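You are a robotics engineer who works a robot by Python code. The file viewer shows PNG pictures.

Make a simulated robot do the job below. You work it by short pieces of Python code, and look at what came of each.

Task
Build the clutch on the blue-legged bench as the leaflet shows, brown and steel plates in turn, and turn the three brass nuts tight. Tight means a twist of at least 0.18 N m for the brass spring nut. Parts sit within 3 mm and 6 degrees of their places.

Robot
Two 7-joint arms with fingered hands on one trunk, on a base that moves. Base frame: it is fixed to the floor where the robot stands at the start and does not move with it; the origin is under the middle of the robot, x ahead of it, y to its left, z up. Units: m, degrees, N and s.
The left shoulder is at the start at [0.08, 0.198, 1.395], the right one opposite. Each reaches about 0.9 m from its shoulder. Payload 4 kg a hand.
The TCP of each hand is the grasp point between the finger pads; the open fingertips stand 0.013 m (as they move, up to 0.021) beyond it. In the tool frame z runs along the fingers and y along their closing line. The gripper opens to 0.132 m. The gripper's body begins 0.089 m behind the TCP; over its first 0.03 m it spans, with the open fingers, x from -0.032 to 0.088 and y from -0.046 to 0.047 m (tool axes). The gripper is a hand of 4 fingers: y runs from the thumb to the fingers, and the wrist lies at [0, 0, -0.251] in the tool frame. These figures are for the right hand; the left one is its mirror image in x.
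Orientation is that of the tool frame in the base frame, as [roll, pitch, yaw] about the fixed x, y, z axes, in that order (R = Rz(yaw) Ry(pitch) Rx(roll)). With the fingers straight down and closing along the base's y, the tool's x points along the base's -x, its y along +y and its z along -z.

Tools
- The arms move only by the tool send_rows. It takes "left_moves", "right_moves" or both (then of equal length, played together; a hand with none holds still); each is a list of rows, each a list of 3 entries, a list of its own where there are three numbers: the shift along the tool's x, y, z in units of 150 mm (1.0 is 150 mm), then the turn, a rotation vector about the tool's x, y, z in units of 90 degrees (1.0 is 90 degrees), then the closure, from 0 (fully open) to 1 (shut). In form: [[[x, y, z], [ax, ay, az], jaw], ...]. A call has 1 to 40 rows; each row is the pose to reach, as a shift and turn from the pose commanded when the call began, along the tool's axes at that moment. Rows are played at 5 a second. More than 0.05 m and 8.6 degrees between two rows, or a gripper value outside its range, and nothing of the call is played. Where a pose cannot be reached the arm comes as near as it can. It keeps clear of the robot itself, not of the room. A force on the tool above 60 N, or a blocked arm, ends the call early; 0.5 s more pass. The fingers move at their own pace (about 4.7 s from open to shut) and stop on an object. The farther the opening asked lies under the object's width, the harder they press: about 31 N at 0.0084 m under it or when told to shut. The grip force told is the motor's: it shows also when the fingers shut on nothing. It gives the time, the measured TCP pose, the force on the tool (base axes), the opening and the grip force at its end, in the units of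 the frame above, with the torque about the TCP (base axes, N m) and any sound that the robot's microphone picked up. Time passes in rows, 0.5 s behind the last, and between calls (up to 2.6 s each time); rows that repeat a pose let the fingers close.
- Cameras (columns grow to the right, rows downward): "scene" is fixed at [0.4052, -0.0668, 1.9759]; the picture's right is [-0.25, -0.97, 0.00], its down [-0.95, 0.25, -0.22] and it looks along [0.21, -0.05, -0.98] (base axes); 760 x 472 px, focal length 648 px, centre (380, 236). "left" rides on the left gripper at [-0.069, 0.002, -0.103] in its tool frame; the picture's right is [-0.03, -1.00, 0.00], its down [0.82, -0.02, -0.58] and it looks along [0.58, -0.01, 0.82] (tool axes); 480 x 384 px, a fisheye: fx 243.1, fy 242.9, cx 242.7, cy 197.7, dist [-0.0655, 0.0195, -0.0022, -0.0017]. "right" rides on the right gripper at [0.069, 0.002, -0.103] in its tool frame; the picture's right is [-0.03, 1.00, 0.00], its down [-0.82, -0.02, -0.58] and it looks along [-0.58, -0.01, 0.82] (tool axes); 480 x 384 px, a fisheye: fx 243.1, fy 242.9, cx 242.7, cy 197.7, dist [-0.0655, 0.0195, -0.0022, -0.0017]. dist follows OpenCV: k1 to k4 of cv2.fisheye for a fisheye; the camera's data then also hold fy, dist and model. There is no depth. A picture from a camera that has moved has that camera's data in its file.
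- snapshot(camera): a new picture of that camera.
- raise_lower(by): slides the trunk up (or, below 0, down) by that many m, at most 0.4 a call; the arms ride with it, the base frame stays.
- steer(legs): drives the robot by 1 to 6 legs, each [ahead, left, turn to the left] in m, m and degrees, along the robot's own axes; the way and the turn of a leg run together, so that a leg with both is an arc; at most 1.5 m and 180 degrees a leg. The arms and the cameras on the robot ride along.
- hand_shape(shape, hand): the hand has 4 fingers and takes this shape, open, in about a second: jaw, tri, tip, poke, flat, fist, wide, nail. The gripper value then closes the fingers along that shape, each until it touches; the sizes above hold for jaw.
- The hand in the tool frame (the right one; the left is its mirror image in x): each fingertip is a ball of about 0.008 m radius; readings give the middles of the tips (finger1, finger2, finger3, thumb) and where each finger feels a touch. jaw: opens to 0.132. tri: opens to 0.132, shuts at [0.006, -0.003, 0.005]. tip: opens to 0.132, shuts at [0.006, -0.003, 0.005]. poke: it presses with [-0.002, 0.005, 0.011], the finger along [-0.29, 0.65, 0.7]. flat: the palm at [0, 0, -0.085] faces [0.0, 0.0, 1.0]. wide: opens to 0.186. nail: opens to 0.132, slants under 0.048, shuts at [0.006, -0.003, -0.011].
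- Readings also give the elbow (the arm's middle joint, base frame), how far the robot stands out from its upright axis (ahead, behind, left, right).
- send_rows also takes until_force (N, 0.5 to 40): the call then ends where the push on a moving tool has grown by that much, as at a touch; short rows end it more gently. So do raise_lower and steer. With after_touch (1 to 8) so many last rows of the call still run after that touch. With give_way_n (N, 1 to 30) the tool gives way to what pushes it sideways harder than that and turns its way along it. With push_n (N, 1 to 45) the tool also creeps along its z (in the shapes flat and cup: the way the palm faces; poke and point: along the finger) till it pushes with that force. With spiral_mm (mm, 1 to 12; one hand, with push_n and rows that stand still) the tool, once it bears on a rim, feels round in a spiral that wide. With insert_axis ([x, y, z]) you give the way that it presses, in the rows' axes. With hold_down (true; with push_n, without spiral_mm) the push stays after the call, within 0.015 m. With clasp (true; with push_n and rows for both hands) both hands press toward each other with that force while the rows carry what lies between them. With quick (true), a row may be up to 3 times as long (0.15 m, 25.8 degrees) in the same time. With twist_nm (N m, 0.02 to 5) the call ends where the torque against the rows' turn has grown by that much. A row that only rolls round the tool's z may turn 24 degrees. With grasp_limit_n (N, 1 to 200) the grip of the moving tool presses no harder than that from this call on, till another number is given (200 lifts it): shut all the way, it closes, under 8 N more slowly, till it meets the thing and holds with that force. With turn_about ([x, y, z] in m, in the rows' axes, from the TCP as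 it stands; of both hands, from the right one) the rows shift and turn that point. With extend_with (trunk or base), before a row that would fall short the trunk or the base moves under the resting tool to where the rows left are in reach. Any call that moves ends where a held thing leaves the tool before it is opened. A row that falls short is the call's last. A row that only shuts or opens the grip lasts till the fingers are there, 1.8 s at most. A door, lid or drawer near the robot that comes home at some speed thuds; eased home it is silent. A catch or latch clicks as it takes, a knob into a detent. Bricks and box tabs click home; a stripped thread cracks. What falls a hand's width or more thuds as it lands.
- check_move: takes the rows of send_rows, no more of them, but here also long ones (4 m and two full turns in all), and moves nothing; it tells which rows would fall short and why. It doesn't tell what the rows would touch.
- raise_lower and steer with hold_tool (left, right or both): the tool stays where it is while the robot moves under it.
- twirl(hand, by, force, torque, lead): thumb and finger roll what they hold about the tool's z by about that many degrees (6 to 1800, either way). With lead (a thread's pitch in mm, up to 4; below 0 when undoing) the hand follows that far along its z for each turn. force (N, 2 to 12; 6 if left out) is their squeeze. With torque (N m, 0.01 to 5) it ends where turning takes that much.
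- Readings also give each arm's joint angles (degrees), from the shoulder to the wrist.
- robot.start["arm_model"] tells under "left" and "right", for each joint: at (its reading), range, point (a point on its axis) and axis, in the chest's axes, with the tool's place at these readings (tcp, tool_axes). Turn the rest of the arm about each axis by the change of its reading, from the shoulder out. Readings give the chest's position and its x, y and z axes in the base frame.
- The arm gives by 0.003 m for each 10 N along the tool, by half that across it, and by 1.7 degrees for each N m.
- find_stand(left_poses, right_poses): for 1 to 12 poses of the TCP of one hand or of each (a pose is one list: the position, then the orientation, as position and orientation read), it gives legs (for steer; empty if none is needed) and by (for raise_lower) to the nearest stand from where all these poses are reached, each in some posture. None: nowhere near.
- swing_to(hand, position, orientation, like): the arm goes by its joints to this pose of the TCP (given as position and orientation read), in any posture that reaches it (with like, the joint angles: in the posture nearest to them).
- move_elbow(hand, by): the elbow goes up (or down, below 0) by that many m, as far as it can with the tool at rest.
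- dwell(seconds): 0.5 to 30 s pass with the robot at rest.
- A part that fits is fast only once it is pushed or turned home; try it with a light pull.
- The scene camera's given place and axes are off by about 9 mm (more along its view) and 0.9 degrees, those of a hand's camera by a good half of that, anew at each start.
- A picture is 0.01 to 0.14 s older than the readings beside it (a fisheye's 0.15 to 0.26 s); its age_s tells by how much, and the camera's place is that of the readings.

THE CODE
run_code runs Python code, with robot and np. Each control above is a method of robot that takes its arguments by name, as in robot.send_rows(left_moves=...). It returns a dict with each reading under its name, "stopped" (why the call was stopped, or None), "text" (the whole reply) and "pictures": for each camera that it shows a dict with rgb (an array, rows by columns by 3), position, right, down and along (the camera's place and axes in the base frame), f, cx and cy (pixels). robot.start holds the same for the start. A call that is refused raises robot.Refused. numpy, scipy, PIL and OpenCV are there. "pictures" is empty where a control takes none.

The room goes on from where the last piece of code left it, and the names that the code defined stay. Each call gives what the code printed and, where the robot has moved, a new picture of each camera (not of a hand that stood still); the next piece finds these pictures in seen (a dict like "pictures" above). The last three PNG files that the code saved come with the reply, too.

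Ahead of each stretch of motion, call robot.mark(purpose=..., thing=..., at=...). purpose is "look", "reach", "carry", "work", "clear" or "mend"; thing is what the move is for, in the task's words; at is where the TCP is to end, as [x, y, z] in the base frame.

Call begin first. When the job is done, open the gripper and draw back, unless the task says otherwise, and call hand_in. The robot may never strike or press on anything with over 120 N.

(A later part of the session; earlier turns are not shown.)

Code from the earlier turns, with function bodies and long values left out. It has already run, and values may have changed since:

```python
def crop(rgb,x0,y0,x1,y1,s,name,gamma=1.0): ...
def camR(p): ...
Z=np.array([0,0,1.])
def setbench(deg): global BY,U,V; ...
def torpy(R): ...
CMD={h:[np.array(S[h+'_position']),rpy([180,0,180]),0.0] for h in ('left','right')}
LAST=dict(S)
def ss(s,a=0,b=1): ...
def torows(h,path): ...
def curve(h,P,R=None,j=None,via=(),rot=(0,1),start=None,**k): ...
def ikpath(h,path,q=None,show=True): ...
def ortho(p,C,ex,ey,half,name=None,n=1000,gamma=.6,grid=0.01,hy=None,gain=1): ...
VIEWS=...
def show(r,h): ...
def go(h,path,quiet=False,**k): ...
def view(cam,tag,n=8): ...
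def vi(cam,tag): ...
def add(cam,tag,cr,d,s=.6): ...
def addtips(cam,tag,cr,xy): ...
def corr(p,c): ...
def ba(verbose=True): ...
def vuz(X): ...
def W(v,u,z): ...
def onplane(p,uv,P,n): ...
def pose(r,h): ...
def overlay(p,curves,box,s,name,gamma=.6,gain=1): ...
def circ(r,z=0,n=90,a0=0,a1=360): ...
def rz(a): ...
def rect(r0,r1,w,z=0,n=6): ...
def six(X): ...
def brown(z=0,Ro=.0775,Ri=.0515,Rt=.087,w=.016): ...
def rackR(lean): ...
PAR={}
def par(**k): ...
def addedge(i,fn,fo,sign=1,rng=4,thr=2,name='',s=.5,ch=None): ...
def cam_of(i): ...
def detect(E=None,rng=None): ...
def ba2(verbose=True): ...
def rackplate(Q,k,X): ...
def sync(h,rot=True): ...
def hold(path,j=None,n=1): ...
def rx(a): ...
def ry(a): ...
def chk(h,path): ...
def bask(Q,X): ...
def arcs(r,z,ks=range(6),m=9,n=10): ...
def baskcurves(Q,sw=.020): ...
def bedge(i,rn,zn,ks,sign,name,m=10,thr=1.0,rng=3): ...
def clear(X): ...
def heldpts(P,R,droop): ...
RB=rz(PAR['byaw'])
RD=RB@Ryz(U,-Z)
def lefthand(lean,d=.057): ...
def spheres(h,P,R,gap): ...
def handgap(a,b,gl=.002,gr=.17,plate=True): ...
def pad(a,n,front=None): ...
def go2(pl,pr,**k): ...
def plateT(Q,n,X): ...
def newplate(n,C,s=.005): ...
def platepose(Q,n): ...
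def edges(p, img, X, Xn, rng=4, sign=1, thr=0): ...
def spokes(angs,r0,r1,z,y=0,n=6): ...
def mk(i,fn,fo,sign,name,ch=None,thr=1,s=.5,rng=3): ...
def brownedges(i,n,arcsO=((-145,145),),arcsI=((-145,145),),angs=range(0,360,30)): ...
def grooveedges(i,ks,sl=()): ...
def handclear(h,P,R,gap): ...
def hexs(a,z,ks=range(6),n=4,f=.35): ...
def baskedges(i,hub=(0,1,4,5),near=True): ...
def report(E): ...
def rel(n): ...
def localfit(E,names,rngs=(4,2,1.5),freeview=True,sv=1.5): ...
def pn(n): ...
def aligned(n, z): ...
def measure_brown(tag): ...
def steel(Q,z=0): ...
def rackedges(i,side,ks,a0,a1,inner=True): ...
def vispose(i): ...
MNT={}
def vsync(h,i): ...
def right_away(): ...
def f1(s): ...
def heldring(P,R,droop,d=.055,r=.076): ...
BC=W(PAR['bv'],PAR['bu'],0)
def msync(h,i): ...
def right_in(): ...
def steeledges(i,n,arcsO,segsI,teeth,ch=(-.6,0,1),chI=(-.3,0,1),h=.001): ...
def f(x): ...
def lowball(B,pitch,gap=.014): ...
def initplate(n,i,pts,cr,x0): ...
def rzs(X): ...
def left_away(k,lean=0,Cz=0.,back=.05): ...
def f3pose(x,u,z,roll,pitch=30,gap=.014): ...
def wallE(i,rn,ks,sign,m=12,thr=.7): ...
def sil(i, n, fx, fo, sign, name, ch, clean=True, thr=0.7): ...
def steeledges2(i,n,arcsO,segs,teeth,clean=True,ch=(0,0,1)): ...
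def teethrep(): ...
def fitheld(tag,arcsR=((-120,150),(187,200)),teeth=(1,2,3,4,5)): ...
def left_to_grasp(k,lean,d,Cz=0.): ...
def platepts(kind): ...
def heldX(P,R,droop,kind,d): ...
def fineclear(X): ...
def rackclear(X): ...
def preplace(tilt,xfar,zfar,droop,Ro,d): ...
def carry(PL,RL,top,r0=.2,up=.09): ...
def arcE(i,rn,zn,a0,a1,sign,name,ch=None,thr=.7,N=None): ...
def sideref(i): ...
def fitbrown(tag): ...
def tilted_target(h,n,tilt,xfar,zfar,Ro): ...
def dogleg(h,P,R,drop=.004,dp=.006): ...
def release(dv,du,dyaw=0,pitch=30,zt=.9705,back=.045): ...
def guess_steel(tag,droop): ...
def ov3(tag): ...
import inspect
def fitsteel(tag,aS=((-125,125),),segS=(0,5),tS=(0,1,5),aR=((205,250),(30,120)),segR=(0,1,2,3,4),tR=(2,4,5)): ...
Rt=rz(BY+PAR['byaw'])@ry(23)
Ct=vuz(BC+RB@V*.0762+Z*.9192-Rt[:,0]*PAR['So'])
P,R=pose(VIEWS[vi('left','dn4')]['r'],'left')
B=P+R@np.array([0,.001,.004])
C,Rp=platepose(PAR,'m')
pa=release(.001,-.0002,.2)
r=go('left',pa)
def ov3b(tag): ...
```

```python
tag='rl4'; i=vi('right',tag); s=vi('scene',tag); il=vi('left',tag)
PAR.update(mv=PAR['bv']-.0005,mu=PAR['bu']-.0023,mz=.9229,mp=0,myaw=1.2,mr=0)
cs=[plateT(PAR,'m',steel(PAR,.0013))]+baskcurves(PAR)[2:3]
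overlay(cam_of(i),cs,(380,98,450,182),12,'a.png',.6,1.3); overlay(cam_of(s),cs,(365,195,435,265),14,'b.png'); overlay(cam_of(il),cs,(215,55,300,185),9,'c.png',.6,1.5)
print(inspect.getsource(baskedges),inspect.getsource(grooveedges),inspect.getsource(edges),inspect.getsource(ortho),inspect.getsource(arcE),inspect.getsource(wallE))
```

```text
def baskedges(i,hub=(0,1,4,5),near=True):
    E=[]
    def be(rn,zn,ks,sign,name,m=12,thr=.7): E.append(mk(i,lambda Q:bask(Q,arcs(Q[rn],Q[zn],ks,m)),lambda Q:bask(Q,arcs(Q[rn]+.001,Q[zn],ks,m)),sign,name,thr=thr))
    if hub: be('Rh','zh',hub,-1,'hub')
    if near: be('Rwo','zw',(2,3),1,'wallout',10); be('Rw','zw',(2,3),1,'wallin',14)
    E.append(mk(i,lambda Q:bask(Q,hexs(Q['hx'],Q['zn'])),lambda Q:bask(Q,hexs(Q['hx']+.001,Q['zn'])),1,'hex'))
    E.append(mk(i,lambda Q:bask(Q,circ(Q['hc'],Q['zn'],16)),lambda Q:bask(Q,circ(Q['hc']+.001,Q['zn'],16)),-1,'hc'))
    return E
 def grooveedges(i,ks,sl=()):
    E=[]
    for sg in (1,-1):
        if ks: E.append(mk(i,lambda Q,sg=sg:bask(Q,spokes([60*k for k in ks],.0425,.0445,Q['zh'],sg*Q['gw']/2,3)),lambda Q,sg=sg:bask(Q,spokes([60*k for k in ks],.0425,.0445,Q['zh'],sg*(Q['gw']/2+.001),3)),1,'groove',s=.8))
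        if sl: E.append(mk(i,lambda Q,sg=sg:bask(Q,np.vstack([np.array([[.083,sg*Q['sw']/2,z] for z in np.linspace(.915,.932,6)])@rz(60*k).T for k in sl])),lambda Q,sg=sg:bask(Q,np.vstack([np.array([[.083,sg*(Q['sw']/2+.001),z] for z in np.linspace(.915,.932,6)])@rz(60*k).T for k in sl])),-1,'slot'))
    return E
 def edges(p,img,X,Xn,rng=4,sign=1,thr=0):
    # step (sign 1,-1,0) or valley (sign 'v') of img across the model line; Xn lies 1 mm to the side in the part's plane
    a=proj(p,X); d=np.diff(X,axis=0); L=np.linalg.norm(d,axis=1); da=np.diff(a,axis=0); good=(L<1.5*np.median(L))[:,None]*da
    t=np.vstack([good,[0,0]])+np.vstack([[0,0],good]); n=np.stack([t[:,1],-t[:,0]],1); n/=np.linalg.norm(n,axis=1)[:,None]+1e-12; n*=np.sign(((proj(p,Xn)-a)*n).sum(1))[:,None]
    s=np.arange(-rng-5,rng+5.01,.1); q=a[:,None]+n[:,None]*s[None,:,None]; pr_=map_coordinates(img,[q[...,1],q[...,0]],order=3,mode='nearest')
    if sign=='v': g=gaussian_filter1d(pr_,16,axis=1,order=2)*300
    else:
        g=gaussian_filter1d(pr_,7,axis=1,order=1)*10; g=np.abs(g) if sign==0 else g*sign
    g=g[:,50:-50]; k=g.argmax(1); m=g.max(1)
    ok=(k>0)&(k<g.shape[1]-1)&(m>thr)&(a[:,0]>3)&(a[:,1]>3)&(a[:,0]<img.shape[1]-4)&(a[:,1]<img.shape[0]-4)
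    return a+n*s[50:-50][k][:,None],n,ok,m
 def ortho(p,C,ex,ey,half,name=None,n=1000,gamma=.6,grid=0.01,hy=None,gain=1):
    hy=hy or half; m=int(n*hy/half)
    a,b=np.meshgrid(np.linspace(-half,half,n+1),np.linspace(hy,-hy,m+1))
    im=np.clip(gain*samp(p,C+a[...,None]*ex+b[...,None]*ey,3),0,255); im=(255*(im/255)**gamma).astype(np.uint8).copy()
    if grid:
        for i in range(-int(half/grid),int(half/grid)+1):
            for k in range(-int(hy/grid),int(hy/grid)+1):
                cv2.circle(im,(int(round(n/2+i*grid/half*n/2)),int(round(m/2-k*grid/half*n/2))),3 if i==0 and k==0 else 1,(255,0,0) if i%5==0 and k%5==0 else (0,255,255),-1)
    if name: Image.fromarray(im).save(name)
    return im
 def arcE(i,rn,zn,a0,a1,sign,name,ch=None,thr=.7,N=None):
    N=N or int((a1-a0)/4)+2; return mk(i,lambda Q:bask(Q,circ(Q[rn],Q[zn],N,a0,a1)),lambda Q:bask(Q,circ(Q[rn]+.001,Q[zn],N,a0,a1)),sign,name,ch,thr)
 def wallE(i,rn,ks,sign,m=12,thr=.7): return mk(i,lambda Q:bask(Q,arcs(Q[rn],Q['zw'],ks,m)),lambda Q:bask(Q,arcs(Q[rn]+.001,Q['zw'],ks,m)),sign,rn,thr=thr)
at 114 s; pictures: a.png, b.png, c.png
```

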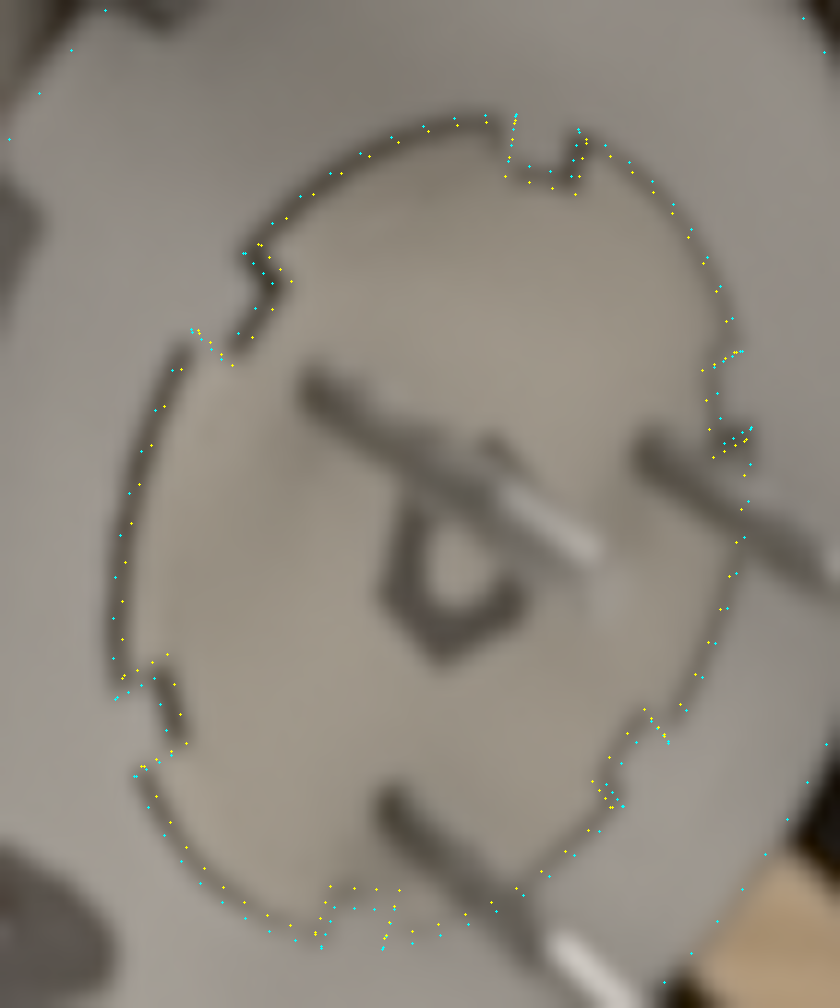

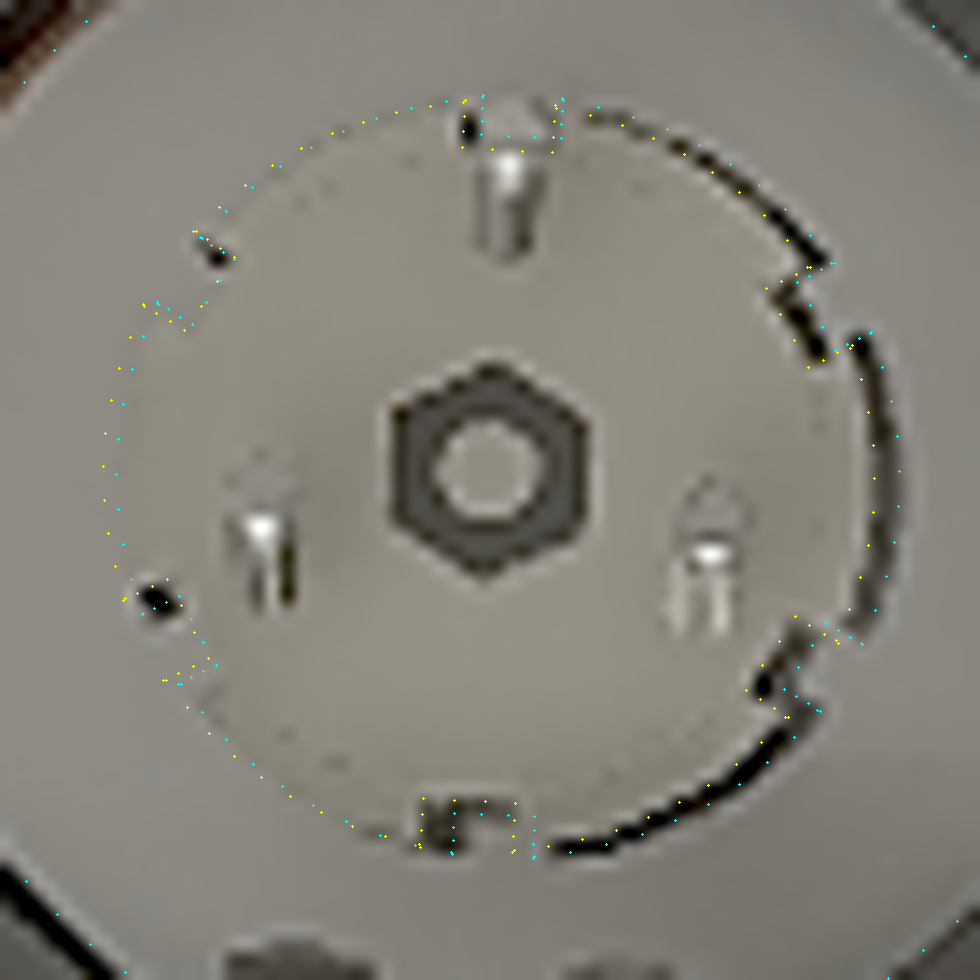

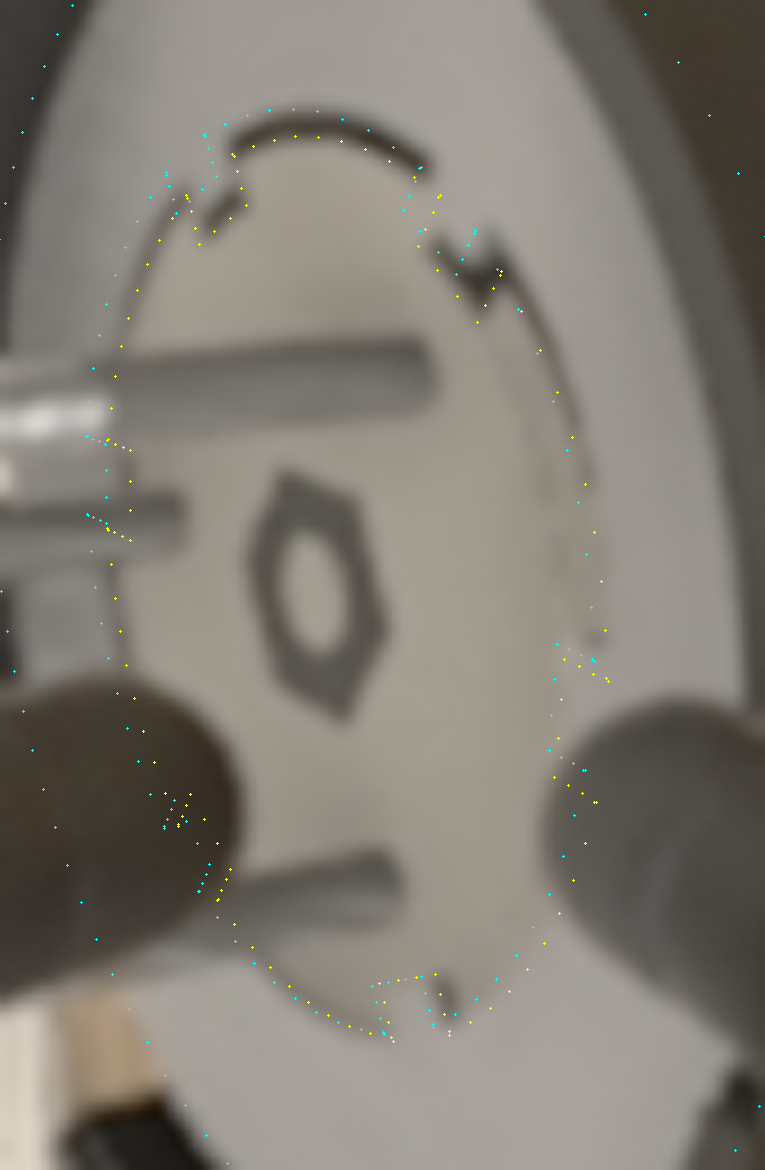

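```python
print(CMD['right']); print({k:v for k,v in LAST.items() if k.startswith('right') })
crop(cam_of(vi('right','rl4'))['rgb'],0,0,480,384,2,'a.png',.6)
```

```text
[array([ 0.5883, -0.3501,  1.04  ]), array([[-0.9515,  0.3077, -0.    ],
       [ 0.3077,  0.9515,  0.    ],
       [-0.    , -0.    , -1.    ]]), 0.446236559139785]
{'right_position': [0.5885, -0.3523, 1.0391], 'right_orientation': [179.9, 0.0, 162.3], 'right_ft_force': [0.2, 0.3, 0.4], 'right_ft_torque': [-0.03, 0.04, 0.0], 'right_finger_gap': 0.1027, 'right_gripper_force': 0.1, 'right_shape': 'wide', 'right_fingertips': [[0.0179, 0.0596, 0.0053], [-0.0183, 0.059, 0.0044], [-0.0177, -0.0596, 0.0054], [0.0184, -0.0591, 0.0057]], 'right_joint angles': [16.9, 23.3, 41.4, 48.9, 118.6, 149.5, 29.4], 'right_elbow': [0.3012, -0.2658, 1.2037], 'right_mean force': [-0.1, -0.09, 0.06], "right joints allow a turn about the tool's z of": [150.0, -220.0], 'right_touch': [None, None, None, [0.0233, -0.0664, 0.0118]]}
at 114 s; pictures: a.png
```

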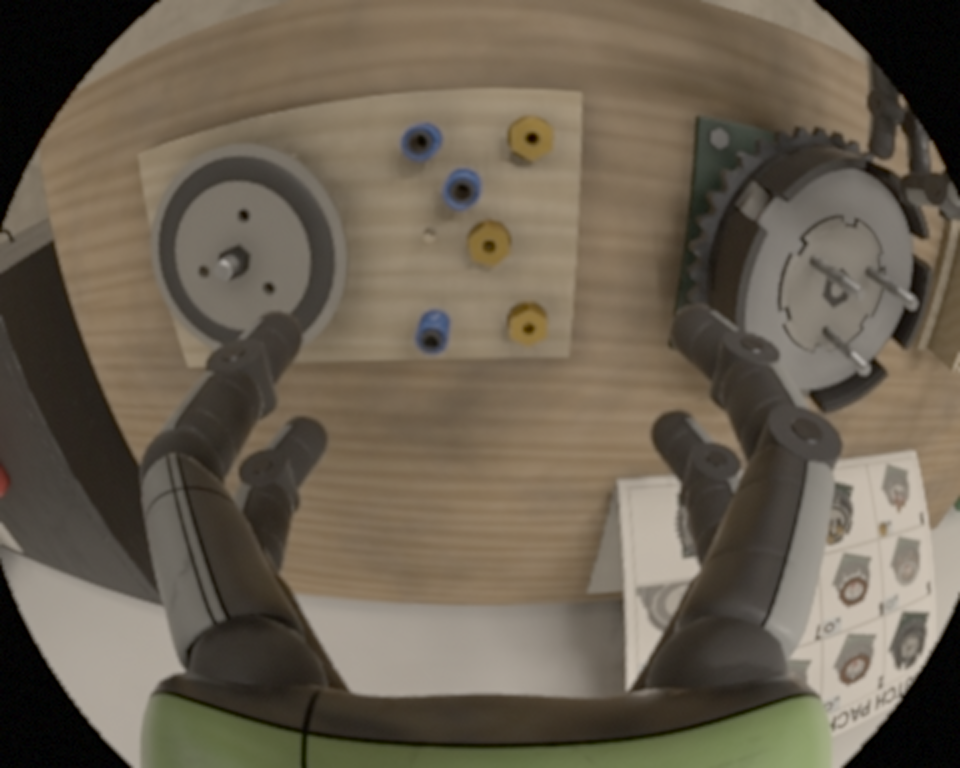

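```python
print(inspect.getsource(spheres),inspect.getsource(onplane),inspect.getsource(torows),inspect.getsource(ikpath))
i=vi('right','rl4'); p=cam_of(i); P,R=vispose(i)
for nm,uv,x in [('tip',(697,328),.018),('dip',(758,348),.027),('pip',(805,432),.029),('tipT',(278,334),.018),('dipT',(230,357),.027)]:
    X=onplane(p,np.array(uv)/2-.25,P+R[:,0]*x,R[:,0]); print(nm,(R.T@(X-P)).round(4))
```

```text
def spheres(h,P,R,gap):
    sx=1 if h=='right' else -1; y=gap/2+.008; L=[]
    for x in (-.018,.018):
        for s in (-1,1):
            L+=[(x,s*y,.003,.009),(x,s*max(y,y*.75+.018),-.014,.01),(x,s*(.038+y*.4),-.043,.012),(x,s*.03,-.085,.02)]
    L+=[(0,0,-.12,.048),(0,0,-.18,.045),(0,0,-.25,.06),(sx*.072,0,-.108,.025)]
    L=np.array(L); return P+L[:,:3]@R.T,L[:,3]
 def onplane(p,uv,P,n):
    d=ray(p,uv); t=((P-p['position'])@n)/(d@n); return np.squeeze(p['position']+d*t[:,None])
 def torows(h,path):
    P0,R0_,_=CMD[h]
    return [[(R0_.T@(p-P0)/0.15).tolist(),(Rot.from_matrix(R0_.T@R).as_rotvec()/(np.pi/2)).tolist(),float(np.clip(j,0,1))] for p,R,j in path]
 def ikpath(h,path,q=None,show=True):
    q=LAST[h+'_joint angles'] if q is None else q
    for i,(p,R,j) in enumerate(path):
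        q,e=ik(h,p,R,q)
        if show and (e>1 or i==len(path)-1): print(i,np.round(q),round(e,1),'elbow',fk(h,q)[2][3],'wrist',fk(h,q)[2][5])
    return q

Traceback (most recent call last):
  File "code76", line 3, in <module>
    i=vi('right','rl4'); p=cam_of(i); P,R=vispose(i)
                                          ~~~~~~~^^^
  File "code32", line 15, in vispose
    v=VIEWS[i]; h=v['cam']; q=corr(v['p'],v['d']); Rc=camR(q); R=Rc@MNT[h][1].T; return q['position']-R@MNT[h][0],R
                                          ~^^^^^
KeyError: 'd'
at 114 s; pictures: none, as the robot has not moved
```

```python
def vispose(i):
    v=VIEWS[i]; h=v['cam']; q=corr(v['p'],v.get('d',np.zeros(6))); Rc=camR(q); R=Rc@MNT[h][1].T; return q['position']-R@MNT[h][0],R
i=vi('right','rl4'); p=cam_of(i); P,R=vispose(i)
for nm,uv,x in [('tip',(697,328),.018),('dip',(758,348),.027),('pip',(805,432),.029),('tipT',(278,334),.018),('dipT',(230,357),.027)]:
    X=onplane(p,np.array([uv])/2-.25,P+R[:,0]*x,R[:,0]); print(nm,(R.T@(X-P)).round(4))
ortho(p,P+R@np.array([.018,.06,-.01]),R[:,1],-R[:,2],.04,'a.png',n=800,gamma=.5,gain=1.5);
print([ (k,v['cam'],v['tag']) for k,v in enumerate(VIEWS)])
```

```text
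tip [0.018  0.0614 0.0088]
dip [ 0.027   0.066  -0.0183]
pip [ 0.029   0.0588 -0.0526]
tipT [ 0.018  -0.0608  0.0092]
dipT [ 0.027  -0.0607 -0.0191]
[(0, 'scene', 'start'), (1, 'right', 'start'), (2, 'left', 'start'), (3, 'left', 'way1'), (4, 'left', 'pre1'), (5, 'left', 'grip1'), (6, 'left', 'mid1'), (7, 'right', 'wait1'), (8, 'scene', 'ho1'), (9, 'left', 'ho1'), (10, 'right', 'hov1'), (11, 'left', 'hov1'), (12, 'right', 'grip1'), (13, 'left', 'both1'), (14, 'right', 'low1'), (15, 'left', 'pre2'), (16, 'right', 'low1b'), (17, 'right', 'in1'), (18, 'right', 'wait2'), (19, 'left', 'grip2'), (20, 'scene', 'b1in'), (21, 'left', 'mid2'), (22, 'right', 'hov2'), (23, 'left', 'hov2'), (24, 'right', 'grip2'), (25, 'left', 'both2'), (26, 'right', 'low2'), (27, 'left', 'pre3'), (28, 'scene', 'slip'), (29, 'right', 'lower2'), (30, 'left', 'lower2'), (31, 'right', 'lay2'), (32, 'left', 'lay2'), (33, 'right', 'press2'), (34, 'left', 'pre3b'), (35, 'right', 'turn2'), (36, 'left', 'slot2'), (37, 'right', 'slot2'), (38, 'left', 'lift2'), (39, 'right', 'lift2'), (40, 'left', 'repinch2'), (41, 'right', 'repinch2'), (42, 'left', 'align2'), (43, 'right', 'align2'), (44, 'left', 'align2b'), (45, 'right', 'align2b'), (46, 'left', 'align2c'), (47, 'right', 'align2c'), (48, 'left', 'open2'), (49, 'right', 'open2'), (50, 'left', 'drag2'), (51, 'right', 'drag2'), (52, 'right', 'lay2b'), (53, 'left', 'lay2b'), (54, 'left', 'grip3'), (55, 'right', 'wait3'), (56, 'left', 'pp3'), (57, 'right', 'pp3'), (58, 'scene', 'pp3'), (59, 'left', 'dn3'), (60, 'right', 'dn3'), (61, 'scene', 'dn3'), (62, 'left', 'in3'), (63, 'right', 'in3'), (64, 'scene', 'in3'), (65, 'left', 'grip4'), (66, 'left', 'pp4'), (67, 'right', 'pp4'), (68, 'scene', 'pp4'), (69, 'left', 'dn4'), (70, 'right', 'dn4'), (71, 'scene', 'dn4'),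 (72, 'left', 'rl4'), (73, 'right', 'rl4'), (74, 'scene', 'rl4')]
at 114 s; pictures: a.png
```

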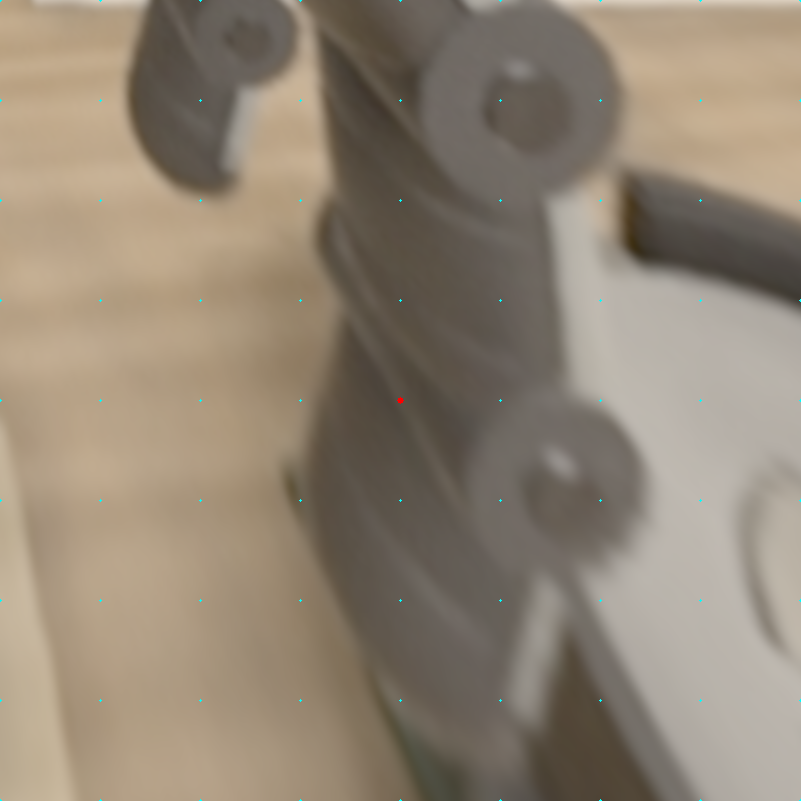

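```python
msync('left',vi('left','rl4')); msync('right',vi('right','rl4'))
pl=left_to_grasp(2,-2,.057); chk('left',pl)
P0=CMD['right'][0]; Pn=BC-U*.002+Z*.947; Rn=rz(30)@RD
pr=curve('right',Pn,Rn,via=[W(.668,-.05,1.045),Pn+Z*.1,Pn+Z*.06],rot=(0,.7),dp=.02); chk('right',pr)
n=max(len(pl),len(pr)); pr=pad(pr,n,front=tuple(CMD['right'])); pl=pad(pl,n)
print(n,[handgap(a,b,.016,.103,False) for a,b in zip(pl,pr)])
print([fineclear(spheres('right',b[0],b[1],.103)[0]) for b in pr]); print([handclear('left',a[0],a[1],.014) for a in pl])
```

```text
every row is in reach
every row is in reach
23 [141, 151, 172, 187, 203, 221, 241, 257, 267, 272, 276, 272, 267, 262, 258, 249, 232, 213, 200, 194, 194, 196, 197]
[(140, 118), (140, 118), (140, 118), (140, 118), (140, 118), (140, 118), (140, 118), (134, 115), (123, 109), (108, 103), (94, 99), (83, 99), (73, 100), (67, 101), (65, 102), (62, 95), (53, 86), (44, 75), (34, 60), (27, 43), (26, 26), (27, 17), (27, 15)]
[np.float64(19.0), np.float64(36.0), np.float64(56.0), np.float64(75.0), np.float64(93.0), np.float64(112.0), np.float64(131.0), np.float64(144.0), np.float64(128.0), np.float64(113.0), np.float64(101.0), np.float64(91.0), np.float64(82.0), np.float64(73.0), np.float64(63.0), np.float64(46.0), np.float64(21.0), np.float64(4.0), np.float64(4.0), np.float64(4.0), np.float64(4.0), np.float64(4.0), np.float64(4.0)]
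at 114 s; pictures: scene
```

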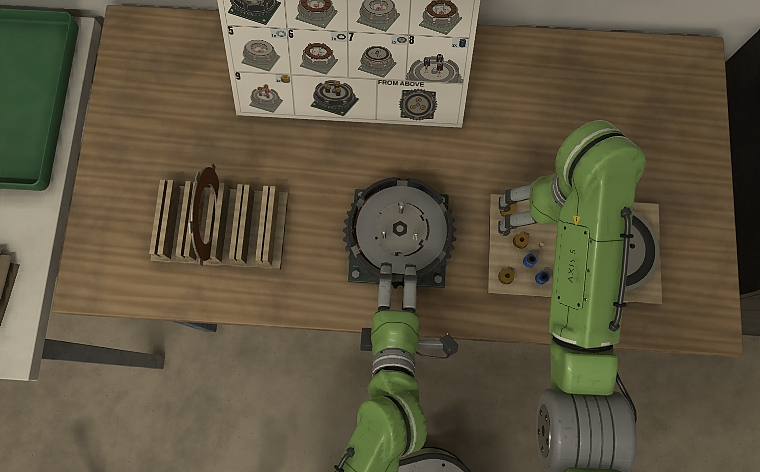

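```python
robot.mark(purpose='reach',thing='third brown plate (left), second steel plate (right)',at=[float(x) for x in pl[-1][0]])
r=go2(pl,pr)
view('left','grip5'); view('right','nudge0')
i=vi('right','nudge0')
overlay(cam_of(i),[plateT(PAR,'m',steel(PAR,.0013))]+baskcurves(PAR)[:3:2],(100,20,380,280),4,'a.png',.6,1.3)
```

```text
t 119.4 stopped: None | pos [0.7272 0.1676 0.9925] err mm [ 0.3  0.8 -1.8] rot err [-0.44  0.04 -0.03]
  F [0.0, -0.6, -0.3] T [0.02, 0.03, -0.02] gap 0.0 grip 31.1 q [0.1, 18.8, 38.6, 45.9, 161.9, 87.9, -133.3] chest z 1.3956
  tips [[-0.0186, 0.0072, 0.0047], [0.0179, 0.0068, 0.0044], [0.0182, -0.0067, 0.0048], [-0.0193, -0.0056, 0.0041]]
   {'left_touch': [[-0.0184, 0.0016, 0.005], [0.0178, 0.0016, 0.0049], [0.0189, -0.0014, 0.0056], [-0.0189, -0.0021, 0.0039]], "left joints allow a turn about the tool's z of": [40.0, -300.0], "right joints allow a turn about the tool's z of": [130.0, -220.0]}
t 119.4 stopped: None | pos [ 0.6572 -0.1488  0.948 ] err mm [1.5 0.8 1. ] rot err [ 0.17  0.14 -0.28]
  F [-0.1, 0.8, 0.0] T [0.01, 0.0, -0.01] gap 0.1027 grip 0.0 q [-4.8, 40.3, 15.4, 41.0, 139.9, 118.9, 42.7] chest z 1.3956
  tips [[0.0179, 0.0596, 0.0053], [-0.0183, 0.059, 0.0044], [-0.0177, -0.0596, 0.0054], [0.0184, -0.0591, 0.0057]]
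   {'left_touch': [[-0.0184, 0.0016, 0.005], [0.0178, 0.0016, 0.0049], [0.0189, -0.0014, 0.0056], [-0.0189, -0.0021, 0.0039]], "left joints allow a turn about the tool's z of": [40.0, -300.0], "right joints allow a turn about the tool's z of": [130.0, -220.0]}
at 119 s; pictures: scene, right, left, a.png
```

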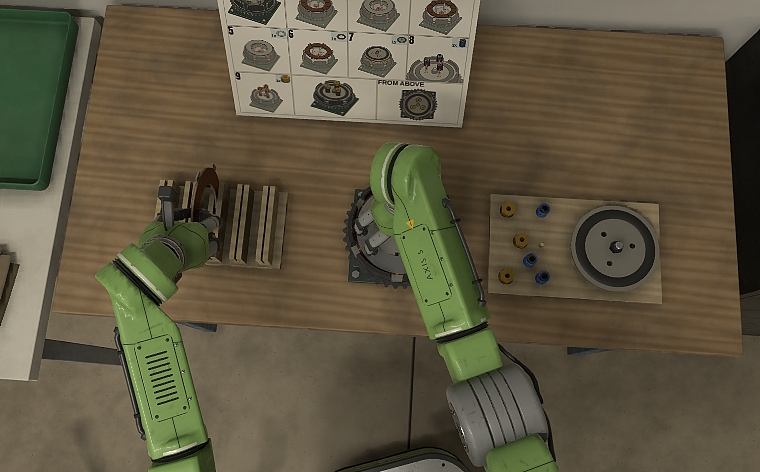

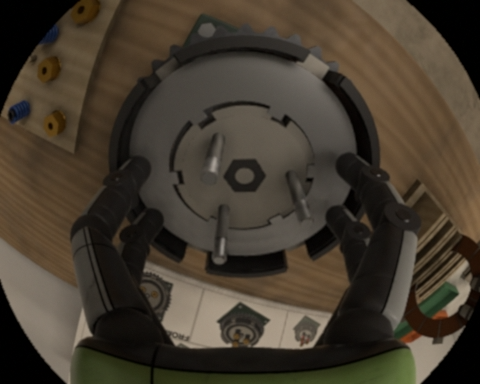

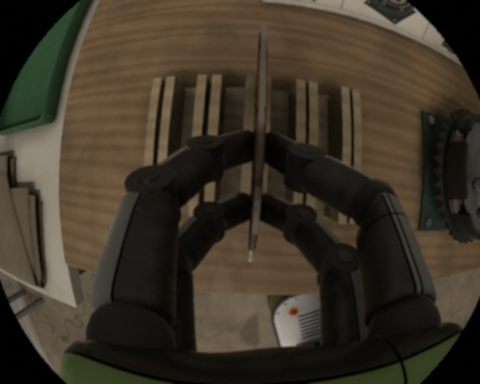

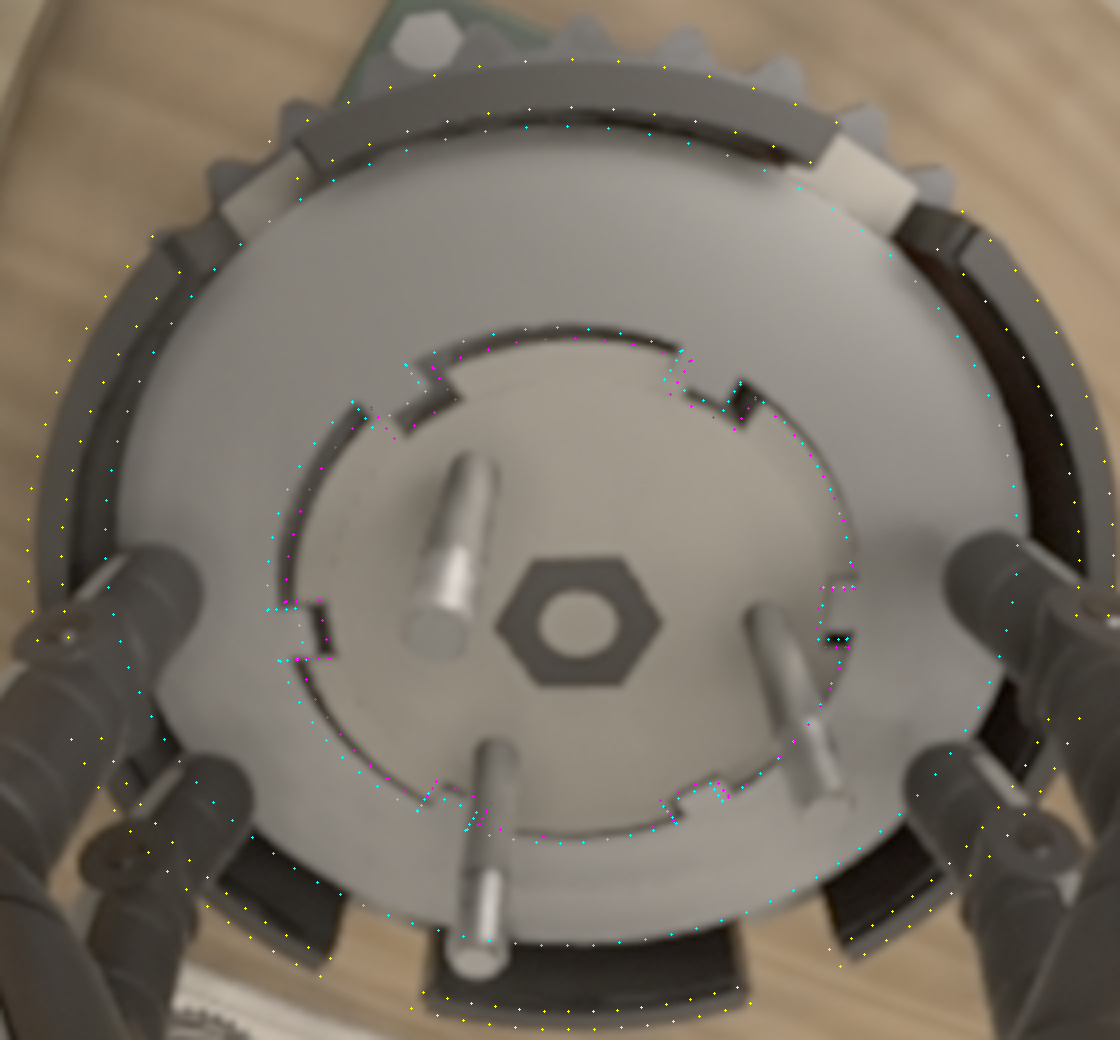

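```python
def topref(i,hub=(3,4)): return baskedges(i,hub=hub,near=False)+[wallE(i,'Rwo',(0,2,4),1),wallE(i,'Rw',(2,3),1)]
def fitnudge(tag):
    i=vi('right',tag); Eb=topref(i); localfit(Eb,[],(3,1.5))
    for k,s_ in zip(pn('m'),[.004,.004,.0003,3,.3,.3]): par(**{k:(PAR[k],s_)})
    E=steeledges2(i,'m',((135,170),(252,280),(-50,-10),(10,50),(70,100)),(3,4),(2,3,4),clean=False)
    E=[e for e in E if e['name'] not in ('t2+1','t3+1','t4+1')]
    for e in E: e['ch']=None
    localfit(E+Eb,pn('m'),(3,2,1.5)); rel('m'); teethrep()
    overlay(cam_of(i),[plateT(PAR,'m',steel(PAR,.0013))]+baskcurves(PAR)[2:3],(160,90,325,240),7,'a.png',.6,1.3)
    ortho(cam_of(i),BC+Z*.9229,-U,V,.055,'b.png',n=1100,gain=1.4)
    return i
i=fitnudge('nudge0'); P,R=vispose(i); print(vuz(P-BC),torpy(R))
```

```text
hub 20 / 20 med 0.3 mad 0.3;  hex 24 / 24 med -0.01 mad 0.1;  hc 16 / 16 med 0.0 mad 0.1;  Rwo 30 / 30 med 0.04 mad 0.12;  Rw 20 / 20 med -0.15 mad 0.15;
  view d [array([-1.5, -0.1,  0. ,  0.7, -0.2,  0. ])]
  So135 9 / 9 med -0.09 mad 0.09;  So252 7 / 7 med 0.2 mad 0.2;  So-50 7 / 10 med 0.1 mad 0.1;  So10 9 / 10 med 0.01 mad 0.09;  So70 5 / 8 med -0.08 mad 0.08;  Si3 10 / 10 med -0.01 mad 0.11;  Si4 10 / 10 med 0.15 mad 0.15;  t2-1 3 / 3 med -0.01 mad 0.11;  t3-1 3 / 3 med -0.02 mad 0.02;  t4-1 3 / 3 med -0.01 mad 0.01;  hub 20 / 20 med 0.3 mad 0.3;  hex 24 / 24 med -0.0 mad 0.1;  hc 16 / 16 med -0.0 mad 0.1;  Rwo 30 / 30 med 0.0 mad 0.1;  Rw 20 / 20 med -0.2 mad 0.2;
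  view d [array([-1.4, -0.1,  0. ,  0.7, -0.7, -0.2])]
plate-basket mm -0.88 -2.64 z 0.9222 yaw 2.73 pitch 0.42 roll 1.11
teeth side offset mm [np.float64(-0.52), np.float64(1.56), np.float64(4.21), np.float64(4.76), np.float64(2.66), np.float64(0.03)] z [0.9219 0.9228 0.9232 0.9226 0.9217 0.9213] far edge [0.0752 0.0012 0.9217]
[ 0.0005 -0.0007  0.9482] [ 179.8416    0.0042 -168.2793]
at 119 s; pictures: a.png, b.png
```

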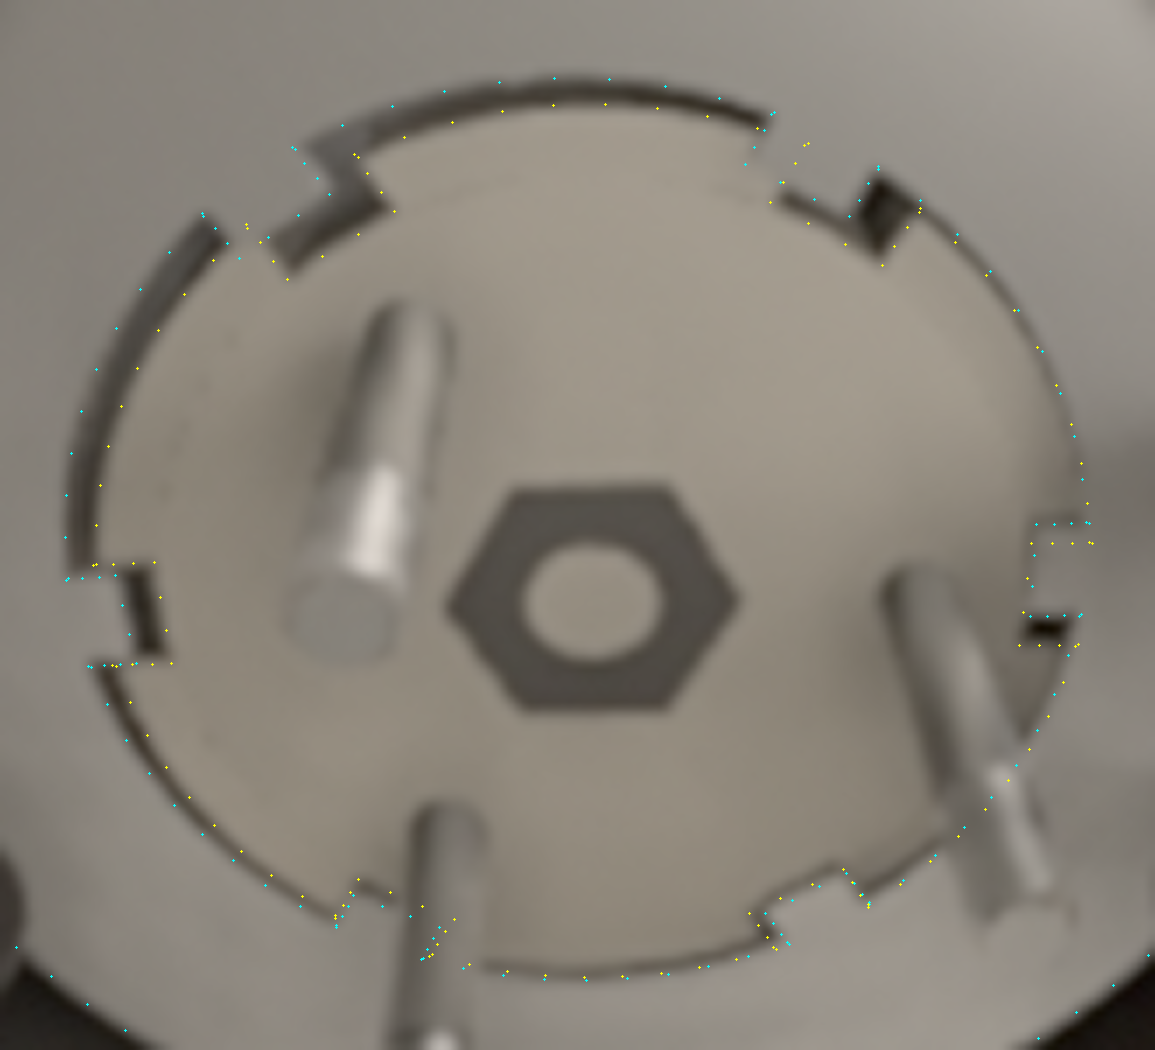

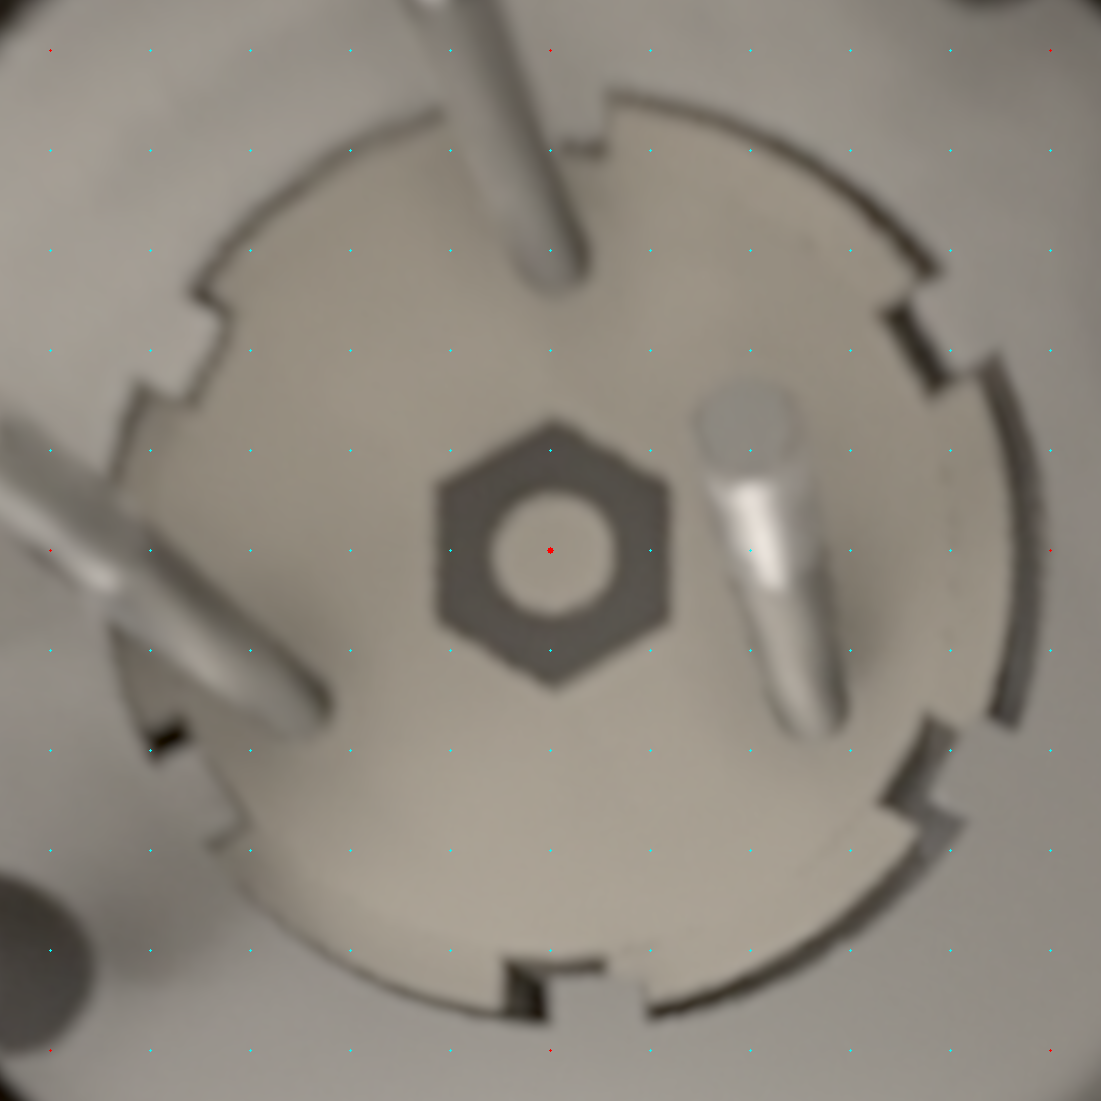

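```python
vsync('right',vi('right','nudge0'))
def nudge(h,C,d,dyaw,over=1.25,n=10,wait=5):
    P0,R0_,j=CMD[h]; out=[(P0,R0_,j)]*wait
    for s in np.linspace(0,over,n+1)[1:]:
        D=rz(dyaw*s); out.append((C+d*s+D@(P0-C),D@R0_,j))
    return out
C,_=platepose(PAR,'m'); pr=nudge('right',C,V*.00088+U*.00264,-2.73)
robot.mark(purpose='work',thing='second steel plate',at=[float(x) for x in pr[-1][0]-Z*.014])
r=go('right',pr,push_n=4); print(r['text'][:600])
view('right','nudge1'); i=vi('right','nudge1'); localfit(topref(i,()),[],(3,1.5))
ortho(cam_of(i),BC+Z*.9216,-U,V,.055,'b.png',n=1100,gain=1.4); print(vuz(vispose(i)[0]-BC))
```

```text
t 122.9 stopped: None | pos [ 0.661  -0.1465  0.9379] err mm [  2.3  -0.6 -10.3] rot err [ 0.15 -0.07  0.39]
  F [-0.6, -1.0, 4.4] T [0.07, 0.03, 0.04] gap 0.1049 grip 0.1 q [-5.0, 42.4, 12.2, 39.6, 142.1, 115.1, 48.1] chest z 1.3955
  tips [[0.0182, 0.0595, 0.0059], [-0.0174, 0.0595, 0.0052], [-0.0177, -0.06, 0.0055], [0.0183, -0.0597, 0.006]]
   {'left_touch': [[-0.0185, 0.0027, 0.0055], [0.0176, 0.002, 0.0045], [0.0183, -0.0022, 0.0048], [-0.0195, -0.0018, 0.004]], 'right_touch': [[0.0195, 0.065, 0.0141], None, [-0.0166, -0.0636, 0.0142], None], "right joints allow a turn about the tool's z of": [120.0, -230.0]}
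time_s: 122.9
left_position: [0.7269, 0.1674, 0.9925]
left_orientation: [178.5, 30.1, 162.3]
left_ft_force: [0.0, 0.2, -0.6]
left_ft_torque: [0.0, 0.05, -0.01]
left_finger_gap: 0.0
left_gripper_force: 31.2
left_shape: jaw
left_fingertips: [[-0.0186, 0.0072, 0.0047], [0.0179, 0.0068, 0.0044], [0.0182, -0.0067, 0.0048], [-0.0193, -0.0056, 0.0041]]
left_touch: [[-0.0185, 0.0027, 0.0055], [0.0176, 0.002, 0.0045], [0.0183, -0.0022, 0.0048], [-0.0195, -0.0018, 0.004]]
left_joint angles: [0.1, 18.9, 38.5, 45.9, 161.9, 87.8, -133.3]
left_elbow: [0.295, 0.1978, 1.1772]
right_position: [0.661, -0.1465, 
  hex 24 / 24 med -0.05 mad 0.11;  hc 16 / 16 med 0.02 mad 0.08;  Rwo 30 / 30 med 0.1 mad 0.1;  Rw 20 / 20 med -0.14 mad 0.2;
  view d [array([ 0.1, -0.2, -0.3,  1.1,  0.1, -0. ])]
[0.0024 0.0027 0.9365]
at 123 s; pictures: scene, right, b.png
```

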